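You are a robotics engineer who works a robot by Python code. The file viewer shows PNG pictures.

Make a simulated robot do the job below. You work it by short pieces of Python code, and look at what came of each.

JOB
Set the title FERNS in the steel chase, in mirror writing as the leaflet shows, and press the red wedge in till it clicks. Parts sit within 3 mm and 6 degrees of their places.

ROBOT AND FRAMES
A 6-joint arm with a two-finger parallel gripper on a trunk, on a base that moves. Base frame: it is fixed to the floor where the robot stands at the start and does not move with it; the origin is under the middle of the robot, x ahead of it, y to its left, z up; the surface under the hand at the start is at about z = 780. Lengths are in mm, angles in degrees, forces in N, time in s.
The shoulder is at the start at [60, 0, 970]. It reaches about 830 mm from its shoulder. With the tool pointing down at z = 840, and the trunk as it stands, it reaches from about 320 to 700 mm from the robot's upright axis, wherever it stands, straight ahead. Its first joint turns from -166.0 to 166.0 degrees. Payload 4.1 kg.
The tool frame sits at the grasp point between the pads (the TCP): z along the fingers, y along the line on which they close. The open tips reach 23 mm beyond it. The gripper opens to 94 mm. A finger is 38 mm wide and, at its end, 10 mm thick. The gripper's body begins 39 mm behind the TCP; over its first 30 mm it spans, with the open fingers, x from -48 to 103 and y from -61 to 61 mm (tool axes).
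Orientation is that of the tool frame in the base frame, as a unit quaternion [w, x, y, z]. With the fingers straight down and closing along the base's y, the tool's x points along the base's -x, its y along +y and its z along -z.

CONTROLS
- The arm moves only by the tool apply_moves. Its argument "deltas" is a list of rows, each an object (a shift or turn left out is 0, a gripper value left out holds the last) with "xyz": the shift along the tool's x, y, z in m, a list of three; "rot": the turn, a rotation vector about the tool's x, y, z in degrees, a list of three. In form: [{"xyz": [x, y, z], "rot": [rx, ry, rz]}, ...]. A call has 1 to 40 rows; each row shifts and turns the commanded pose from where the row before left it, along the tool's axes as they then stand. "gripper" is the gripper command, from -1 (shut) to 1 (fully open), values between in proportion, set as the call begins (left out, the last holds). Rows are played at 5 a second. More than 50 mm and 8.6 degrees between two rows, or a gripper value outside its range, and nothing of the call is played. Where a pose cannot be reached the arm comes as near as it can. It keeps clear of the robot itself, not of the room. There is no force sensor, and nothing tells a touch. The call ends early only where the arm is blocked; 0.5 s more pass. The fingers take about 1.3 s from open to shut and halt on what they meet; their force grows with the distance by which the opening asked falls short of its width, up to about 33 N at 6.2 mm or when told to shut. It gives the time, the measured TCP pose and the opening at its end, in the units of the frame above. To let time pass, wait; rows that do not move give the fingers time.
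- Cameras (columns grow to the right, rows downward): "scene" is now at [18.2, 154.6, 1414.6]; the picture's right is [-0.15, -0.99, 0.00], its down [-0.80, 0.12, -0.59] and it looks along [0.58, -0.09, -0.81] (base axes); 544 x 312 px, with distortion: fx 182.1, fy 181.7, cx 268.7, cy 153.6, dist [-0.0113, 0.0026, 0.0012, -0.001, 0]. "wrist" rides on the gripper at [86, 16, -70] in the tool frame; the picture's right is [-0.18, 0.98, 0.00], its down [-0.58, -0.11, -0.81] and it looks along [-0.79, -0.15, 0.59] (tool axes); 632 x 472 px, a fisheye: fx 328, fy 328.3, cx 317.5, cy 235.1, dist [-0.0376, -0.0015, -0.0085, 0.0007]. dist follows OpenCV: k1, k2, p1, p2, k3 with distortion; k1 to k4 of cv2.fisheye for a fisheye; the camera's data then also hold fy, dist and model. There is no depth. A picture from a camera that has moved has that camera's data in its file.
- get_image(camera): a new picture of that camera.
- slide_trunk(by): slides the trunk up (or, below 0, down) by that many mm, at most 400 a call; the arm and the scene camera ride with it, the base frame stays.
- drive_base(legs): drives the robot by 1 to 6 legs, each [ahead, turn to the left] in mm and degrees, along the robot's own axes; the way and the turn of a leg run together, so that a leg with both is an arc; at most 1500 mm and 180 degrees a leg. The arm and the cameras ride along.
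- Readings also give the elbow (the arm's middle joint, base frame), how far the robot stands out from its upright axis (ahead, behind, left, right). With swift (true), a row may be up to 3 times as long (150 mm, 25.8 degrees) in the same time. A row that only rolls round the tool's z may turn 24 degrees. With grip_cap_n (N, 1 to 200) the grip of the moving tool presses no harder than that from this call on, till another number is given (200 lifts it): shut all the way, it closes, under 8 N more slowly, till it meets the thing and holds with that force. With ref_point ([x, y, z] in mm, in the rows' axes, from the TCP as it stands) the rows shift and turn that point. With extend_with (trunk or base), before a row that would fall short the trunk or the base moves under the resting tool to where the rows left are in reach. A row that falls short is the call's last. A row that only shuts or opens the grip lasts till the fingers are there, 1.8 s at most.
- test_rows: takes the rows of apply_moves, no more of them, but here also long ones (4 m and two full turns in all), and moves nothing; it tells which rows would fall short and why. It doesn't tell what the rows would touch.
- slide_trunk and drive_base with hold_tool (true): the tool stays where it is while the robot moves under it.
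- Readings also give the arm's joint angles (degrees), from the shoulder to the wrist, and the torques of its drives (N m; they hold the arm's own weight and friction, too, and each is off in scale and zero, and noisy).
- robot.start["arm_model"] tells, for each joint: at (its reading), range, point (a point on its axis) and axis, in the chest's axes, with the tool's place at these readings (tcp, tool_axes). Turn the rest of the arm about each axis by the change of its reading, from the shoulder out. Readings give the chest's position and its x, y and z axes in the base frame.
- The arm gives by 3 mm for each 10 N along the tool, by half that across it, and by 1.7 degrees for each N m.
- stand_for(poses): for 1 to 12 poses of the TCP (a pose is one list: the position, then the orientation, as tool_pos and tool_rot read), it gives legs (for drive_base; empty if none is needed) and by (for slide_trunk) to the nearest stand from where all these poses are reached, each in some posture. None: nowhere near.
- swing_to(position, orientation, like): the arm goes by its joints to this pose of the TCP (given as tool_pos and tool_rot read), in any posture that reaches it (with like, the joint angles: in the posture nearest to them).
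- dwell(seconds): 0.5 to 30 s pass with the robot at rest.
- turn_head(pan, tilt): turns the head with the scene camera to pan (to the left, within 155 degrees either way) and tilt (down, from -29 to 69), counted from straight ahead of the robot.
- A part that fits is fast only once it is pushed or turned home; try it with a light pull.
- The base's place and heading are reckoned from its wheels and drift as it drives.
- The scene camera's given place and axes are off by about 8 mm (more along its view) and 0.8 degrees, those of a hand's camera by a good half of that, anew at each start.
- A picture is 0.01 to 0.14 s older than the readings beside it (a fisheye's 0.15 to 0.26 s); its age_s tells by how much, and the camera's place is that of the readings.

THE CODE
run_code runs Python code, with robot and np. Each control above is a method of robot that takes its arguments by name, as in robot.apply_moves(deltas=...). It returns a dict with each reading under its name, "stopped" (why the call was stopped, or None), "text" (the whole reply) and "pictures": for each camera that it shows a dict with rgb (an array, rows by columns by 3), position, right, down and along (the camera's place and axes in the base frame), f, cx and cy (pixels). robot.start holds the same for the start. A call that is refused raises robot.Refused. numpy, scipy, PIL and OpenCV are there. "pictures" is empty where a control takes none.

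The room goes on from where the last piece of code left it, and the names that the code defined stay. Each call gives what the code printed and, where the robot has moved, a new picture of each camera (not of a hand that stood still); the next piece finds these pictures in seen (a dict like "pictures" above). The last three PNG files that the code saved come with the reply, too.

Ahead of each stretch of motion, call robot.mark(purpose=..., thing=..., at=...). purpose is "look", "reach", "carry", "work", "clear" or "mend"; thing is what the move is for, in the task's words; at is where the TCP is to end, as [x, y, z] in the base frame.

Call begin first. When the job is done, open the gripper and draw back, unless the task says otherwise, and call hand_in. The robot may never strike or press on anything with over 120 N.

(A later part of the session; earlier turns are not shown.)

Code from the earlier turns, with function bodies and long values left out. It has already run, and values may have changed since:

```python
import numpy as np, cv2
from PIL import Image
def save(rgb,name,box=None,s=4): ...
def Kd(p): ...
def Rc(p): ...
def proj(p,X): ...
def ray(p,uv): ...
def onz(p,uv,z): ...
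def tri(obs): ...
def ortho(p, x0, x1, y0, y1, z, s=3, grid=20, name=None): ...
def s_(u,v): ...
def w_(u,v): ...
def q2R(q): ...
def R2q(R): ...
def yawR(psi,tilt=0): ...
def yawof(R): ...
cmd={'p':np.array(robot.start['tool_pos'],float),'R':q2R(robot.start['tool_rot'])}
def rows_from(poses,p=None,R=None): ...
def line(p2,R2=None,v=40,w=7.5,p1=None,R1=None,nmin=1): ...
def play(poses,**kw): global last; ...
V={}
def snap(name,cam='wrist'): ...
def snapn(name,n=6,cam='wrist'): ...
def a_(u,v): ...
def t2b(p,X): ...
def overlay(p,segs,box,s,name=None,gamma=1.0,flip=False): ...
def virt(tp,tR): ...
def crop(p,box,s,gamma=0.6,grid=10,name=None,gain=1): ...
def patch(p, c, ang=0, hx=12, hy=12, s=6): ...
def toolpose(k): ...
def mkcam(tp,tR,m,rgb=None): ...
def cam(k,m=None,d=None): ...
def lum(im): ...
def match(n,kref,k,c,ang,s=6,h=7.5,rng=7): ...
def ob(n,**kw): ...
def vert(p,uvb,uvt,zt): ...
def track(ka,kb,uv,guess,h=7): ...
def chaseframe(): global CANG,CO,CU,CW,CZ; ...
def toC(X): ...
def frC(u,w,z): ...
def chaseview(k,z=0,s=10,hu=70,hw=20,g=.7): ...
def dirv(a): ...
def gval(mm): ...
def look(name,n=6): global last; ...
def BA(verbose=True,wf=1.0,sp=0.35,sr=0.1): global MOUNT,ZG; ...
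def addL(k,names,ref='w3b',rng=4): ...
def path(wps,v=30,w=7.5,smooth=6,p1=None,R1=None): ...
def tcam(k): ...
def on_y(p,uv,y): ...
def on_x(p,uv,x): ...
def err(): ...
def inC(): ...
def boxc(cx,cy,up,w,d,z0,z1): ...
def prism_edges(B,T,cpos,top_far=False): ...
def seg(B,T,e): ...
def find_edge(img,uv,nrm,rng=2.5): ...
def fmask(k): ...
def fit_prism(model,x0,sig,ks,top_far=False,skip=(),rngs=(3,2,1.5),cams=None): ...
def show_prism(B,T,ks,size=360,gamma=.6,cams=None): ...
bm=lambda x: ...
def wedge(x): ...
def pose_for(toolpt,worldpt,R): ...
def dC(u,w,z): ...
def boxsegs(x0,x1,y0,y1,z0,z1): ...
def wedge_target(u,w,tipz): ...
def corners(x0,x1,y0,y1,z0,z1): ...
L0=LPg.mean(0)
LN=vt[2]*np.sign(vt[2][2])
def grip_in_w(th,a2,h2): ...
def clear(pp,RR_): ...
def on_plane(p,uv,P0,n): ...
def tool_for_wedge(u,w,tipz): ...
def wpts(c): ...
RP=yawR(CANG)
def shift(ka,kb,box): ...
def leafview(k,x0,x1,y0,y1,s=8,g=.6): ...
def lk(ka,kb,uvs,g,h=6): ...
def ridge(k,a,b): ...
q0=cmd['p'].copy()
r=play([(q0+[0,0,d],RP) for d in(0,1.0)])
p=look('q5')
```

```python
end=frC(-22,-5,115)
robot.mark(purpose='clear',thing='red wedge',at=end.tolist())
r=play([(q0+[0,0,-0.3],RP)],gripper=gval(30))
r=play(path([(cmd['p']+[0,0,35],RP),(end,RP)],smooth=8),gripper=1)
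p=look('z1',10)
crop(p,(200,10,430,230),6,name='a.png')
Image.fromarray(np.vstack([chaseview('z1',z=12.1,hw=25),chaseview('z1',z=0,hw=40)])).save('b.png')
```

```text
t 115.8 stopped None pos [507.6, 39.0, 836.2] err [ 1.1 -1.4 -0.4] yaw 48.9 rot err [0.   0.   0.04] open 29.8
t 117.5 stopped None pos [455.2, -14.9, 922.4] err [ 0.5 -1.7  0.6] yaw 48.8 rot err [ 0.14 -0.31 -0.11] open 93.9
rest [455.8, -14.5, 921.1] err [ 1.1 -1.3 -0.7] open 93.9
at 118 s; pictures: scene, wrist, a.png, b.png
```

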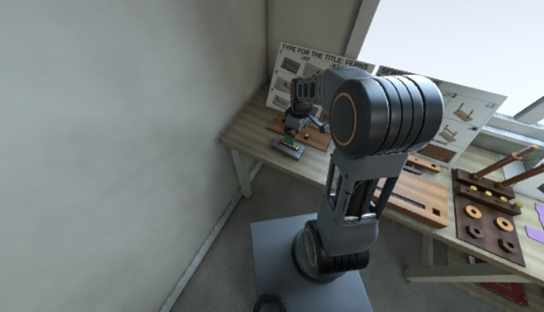

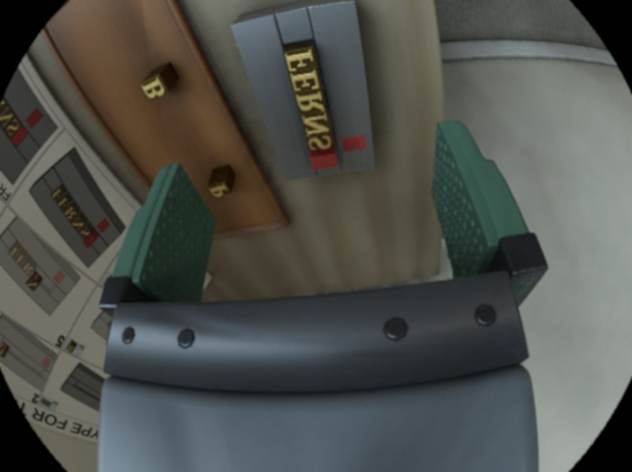

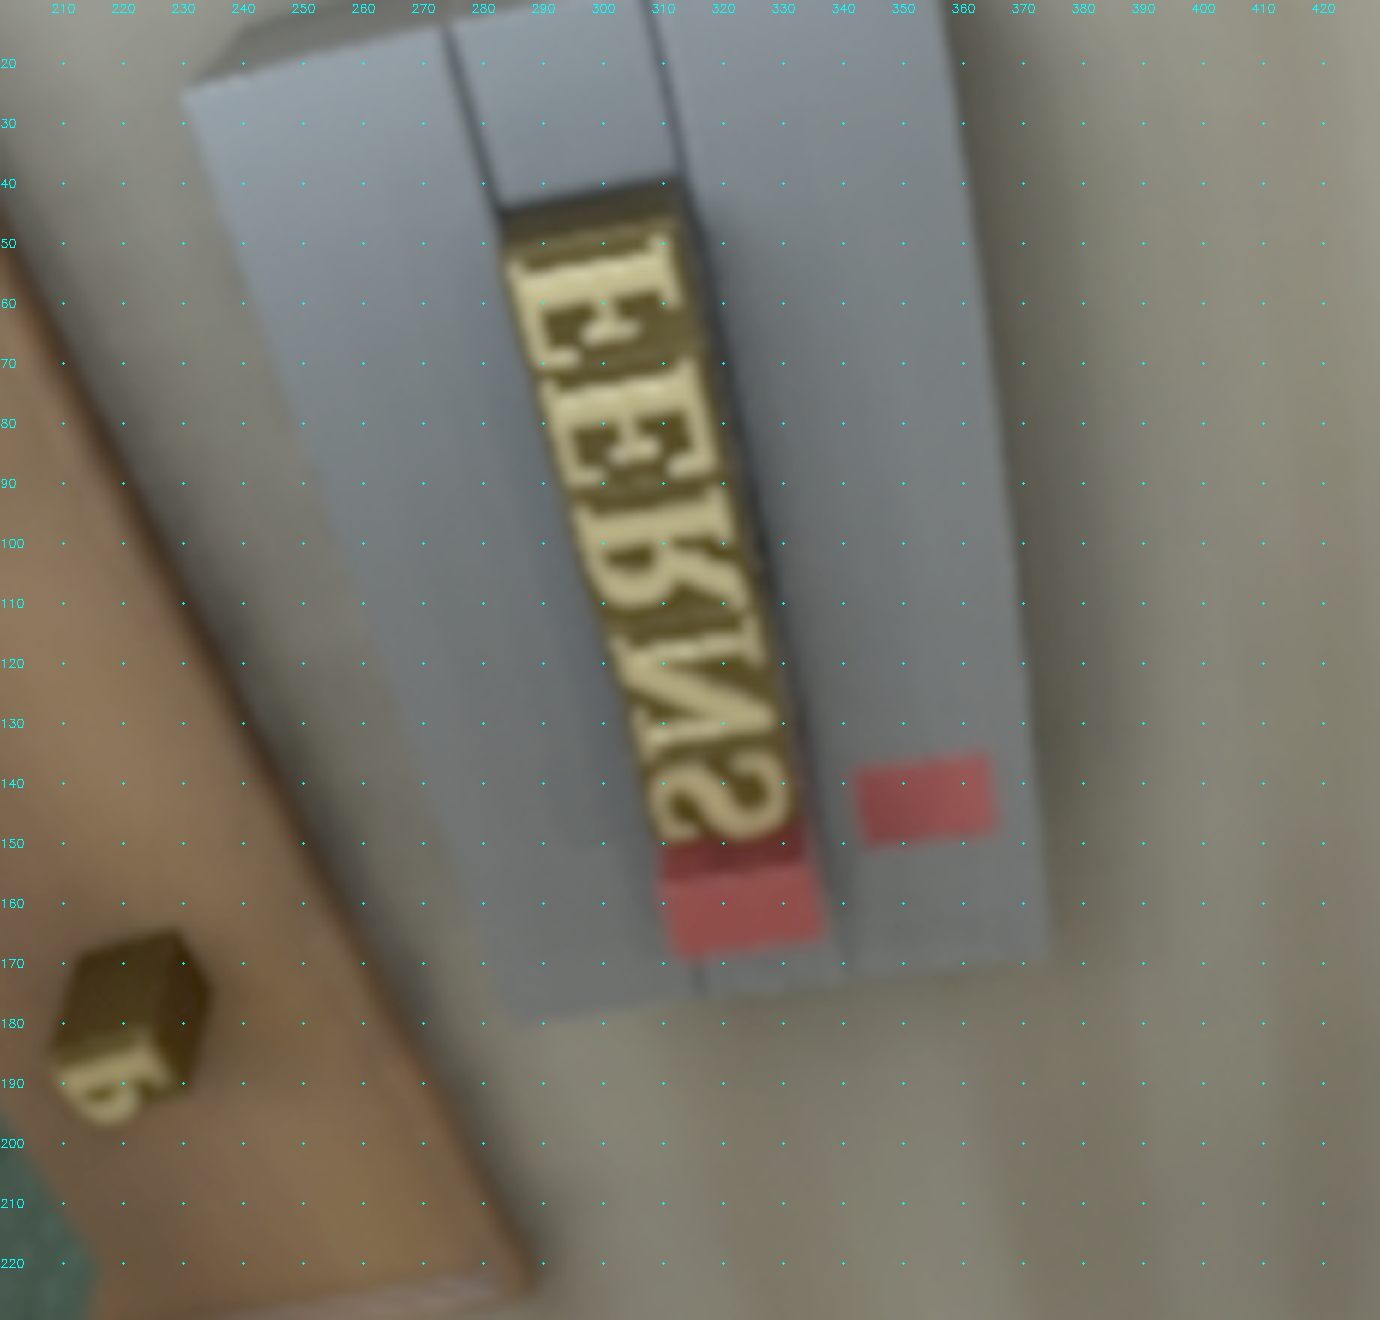

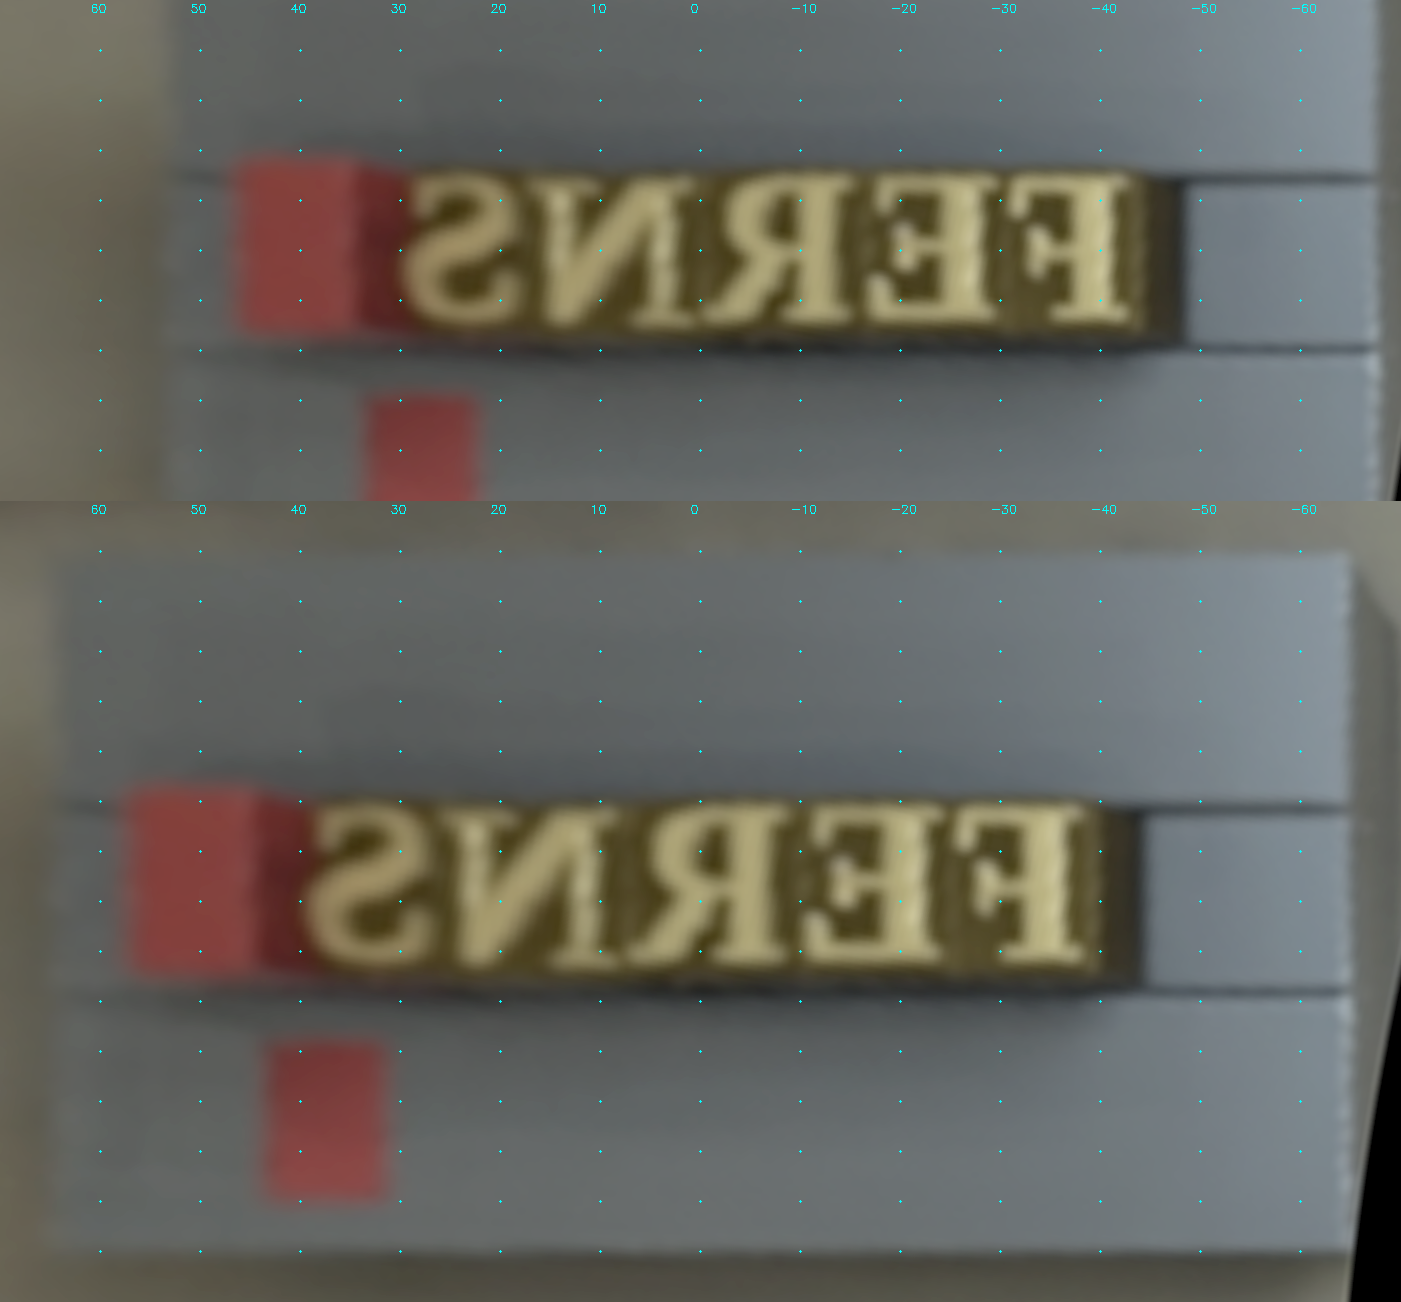

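```python
ob('Cfr',z1=(229.5,25));ob('Cfl',z1=(284.5,181));ob('Cnl',z1=(374.3,168.7));ob('Cr1',z1=(341.3,137.8));ob('Cr3',z1=(364.3,134.7));ob('Cr4',z1=(366.3,148));ob('Cr2',z1=(343.8,151));ob('CG4',z1=(273.7,13.5))
addL('z1','BP'); BA(False); chaseframe(); c=cam('z1')
print('wedge head',np.round(toC(on_plane(c,[(309,156.7),(333.8,152.8)],frC(31.5,0,0),CU)),1),np.round(toC(on_plane(c,[(312.8,170),(337.2,165.8)],frC(42.6,0,0),CU)),1))
k='s1'; cs=cam(k)
cor=on_plane(cs,[(16.5,188.5),(154.8,180),(155.8,297.5),(19,281.5)],L0,LN)  # chase corners in the leaflet: near right, near left, far left, far right
uu,ww=np.meshgrid(np.linspace(70,-70,1401),np.linspace(25,-25,501)); a=((uu+65)/130)[...,None]; b=((ww+35)/70)[...,None]
X=cor[0]*(1-a)*(1-b)+cor[1]*a*(1-b)+cor[2]*a*b+cor[3]*(1-a)*b
uv=proj(cs,X).astype(np.float32); lf=cv2.remap(V[k]['rgb'],uv[...,0],uv[...,1],cv2.INTER_CUBIC); lf=(255*(lf/255.)**.7).astype(np.uint8)
im=np.vstack([lf,chaseview('z1',z=12.1,hw=25)])
for u in range(-50,60,10): cv2.line(im,((70-u)*10,100),((70-u)*10,900),(0,255,255),1)
Image.fromarray(im).save('a.png')
```

```text
B [152.8  88.5] 0.99 [0.2 0.2]
P [216.5 190.1] 0.91 [ 0.2 -0.1]
mount [-1.61  1.38  1.28 -0.42 -0.24 -0.1 ] sd [0.15 0.11 0.29 0.04 0.05 0.06] fing [ -0.8    0.88   0.18 -28.54] z {'C': 806.84, 'L': 808.02, 'T': 784.27, 'U': 804.57} [0.3  0.3  0.8  0.75]
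chase [472.98   0.05 806.83] ang 48.89
wedge head [[31.5  8.6 15.6]
 [31.5 -8.  15.2]] [[42.6  8.2 17. ]
 [42.6 -8.7 16.1]]
at 118 s; pictures: a.png
```

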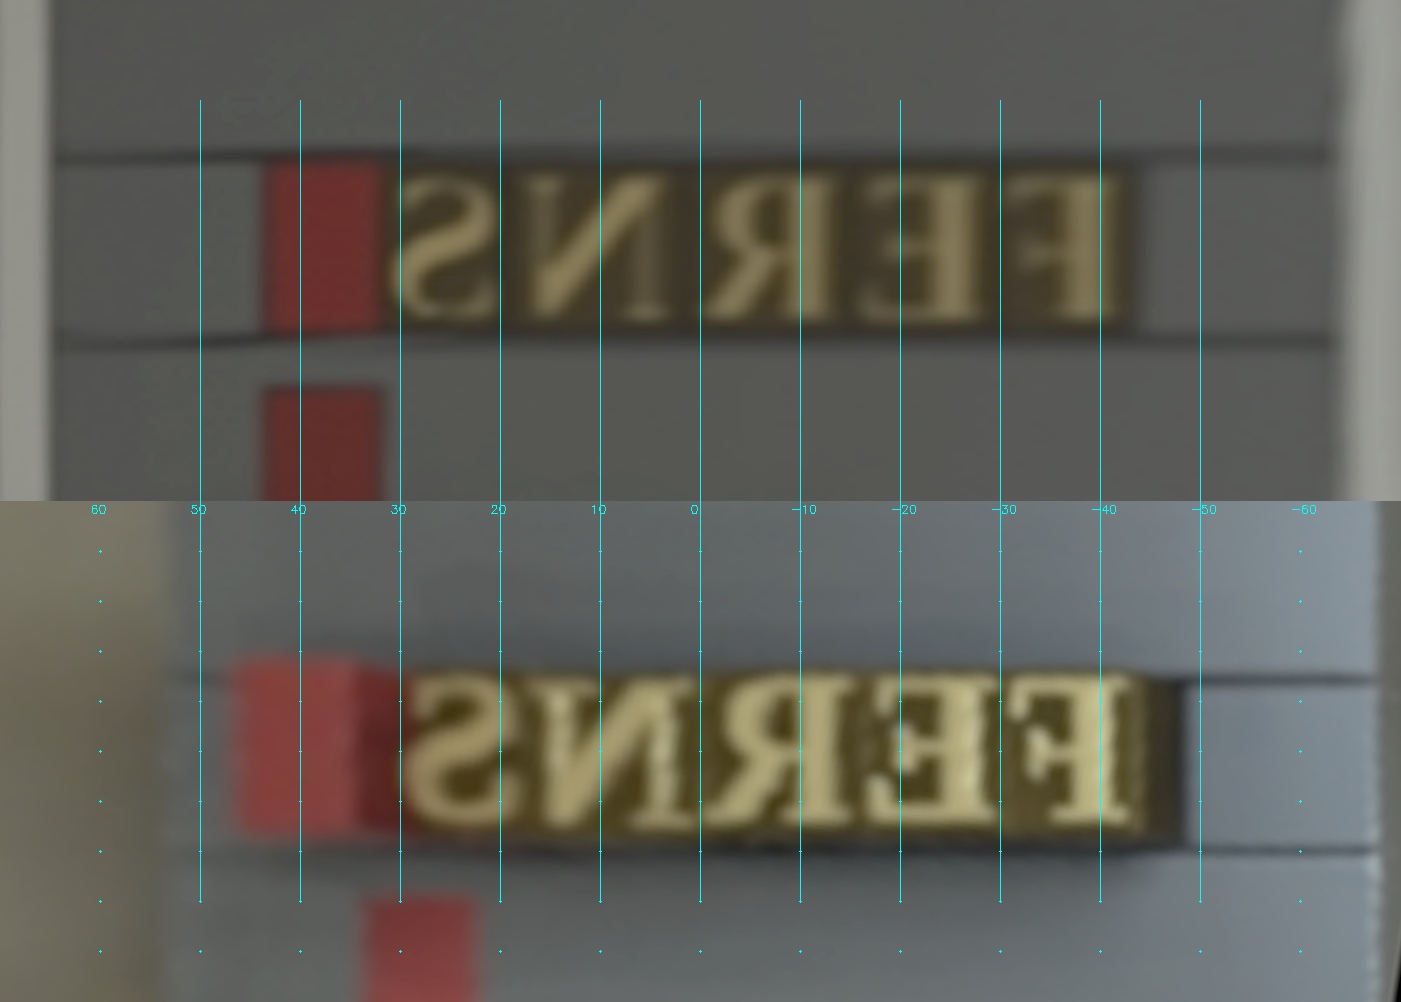

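Request:
hand_in()

```text
Handed in.
```

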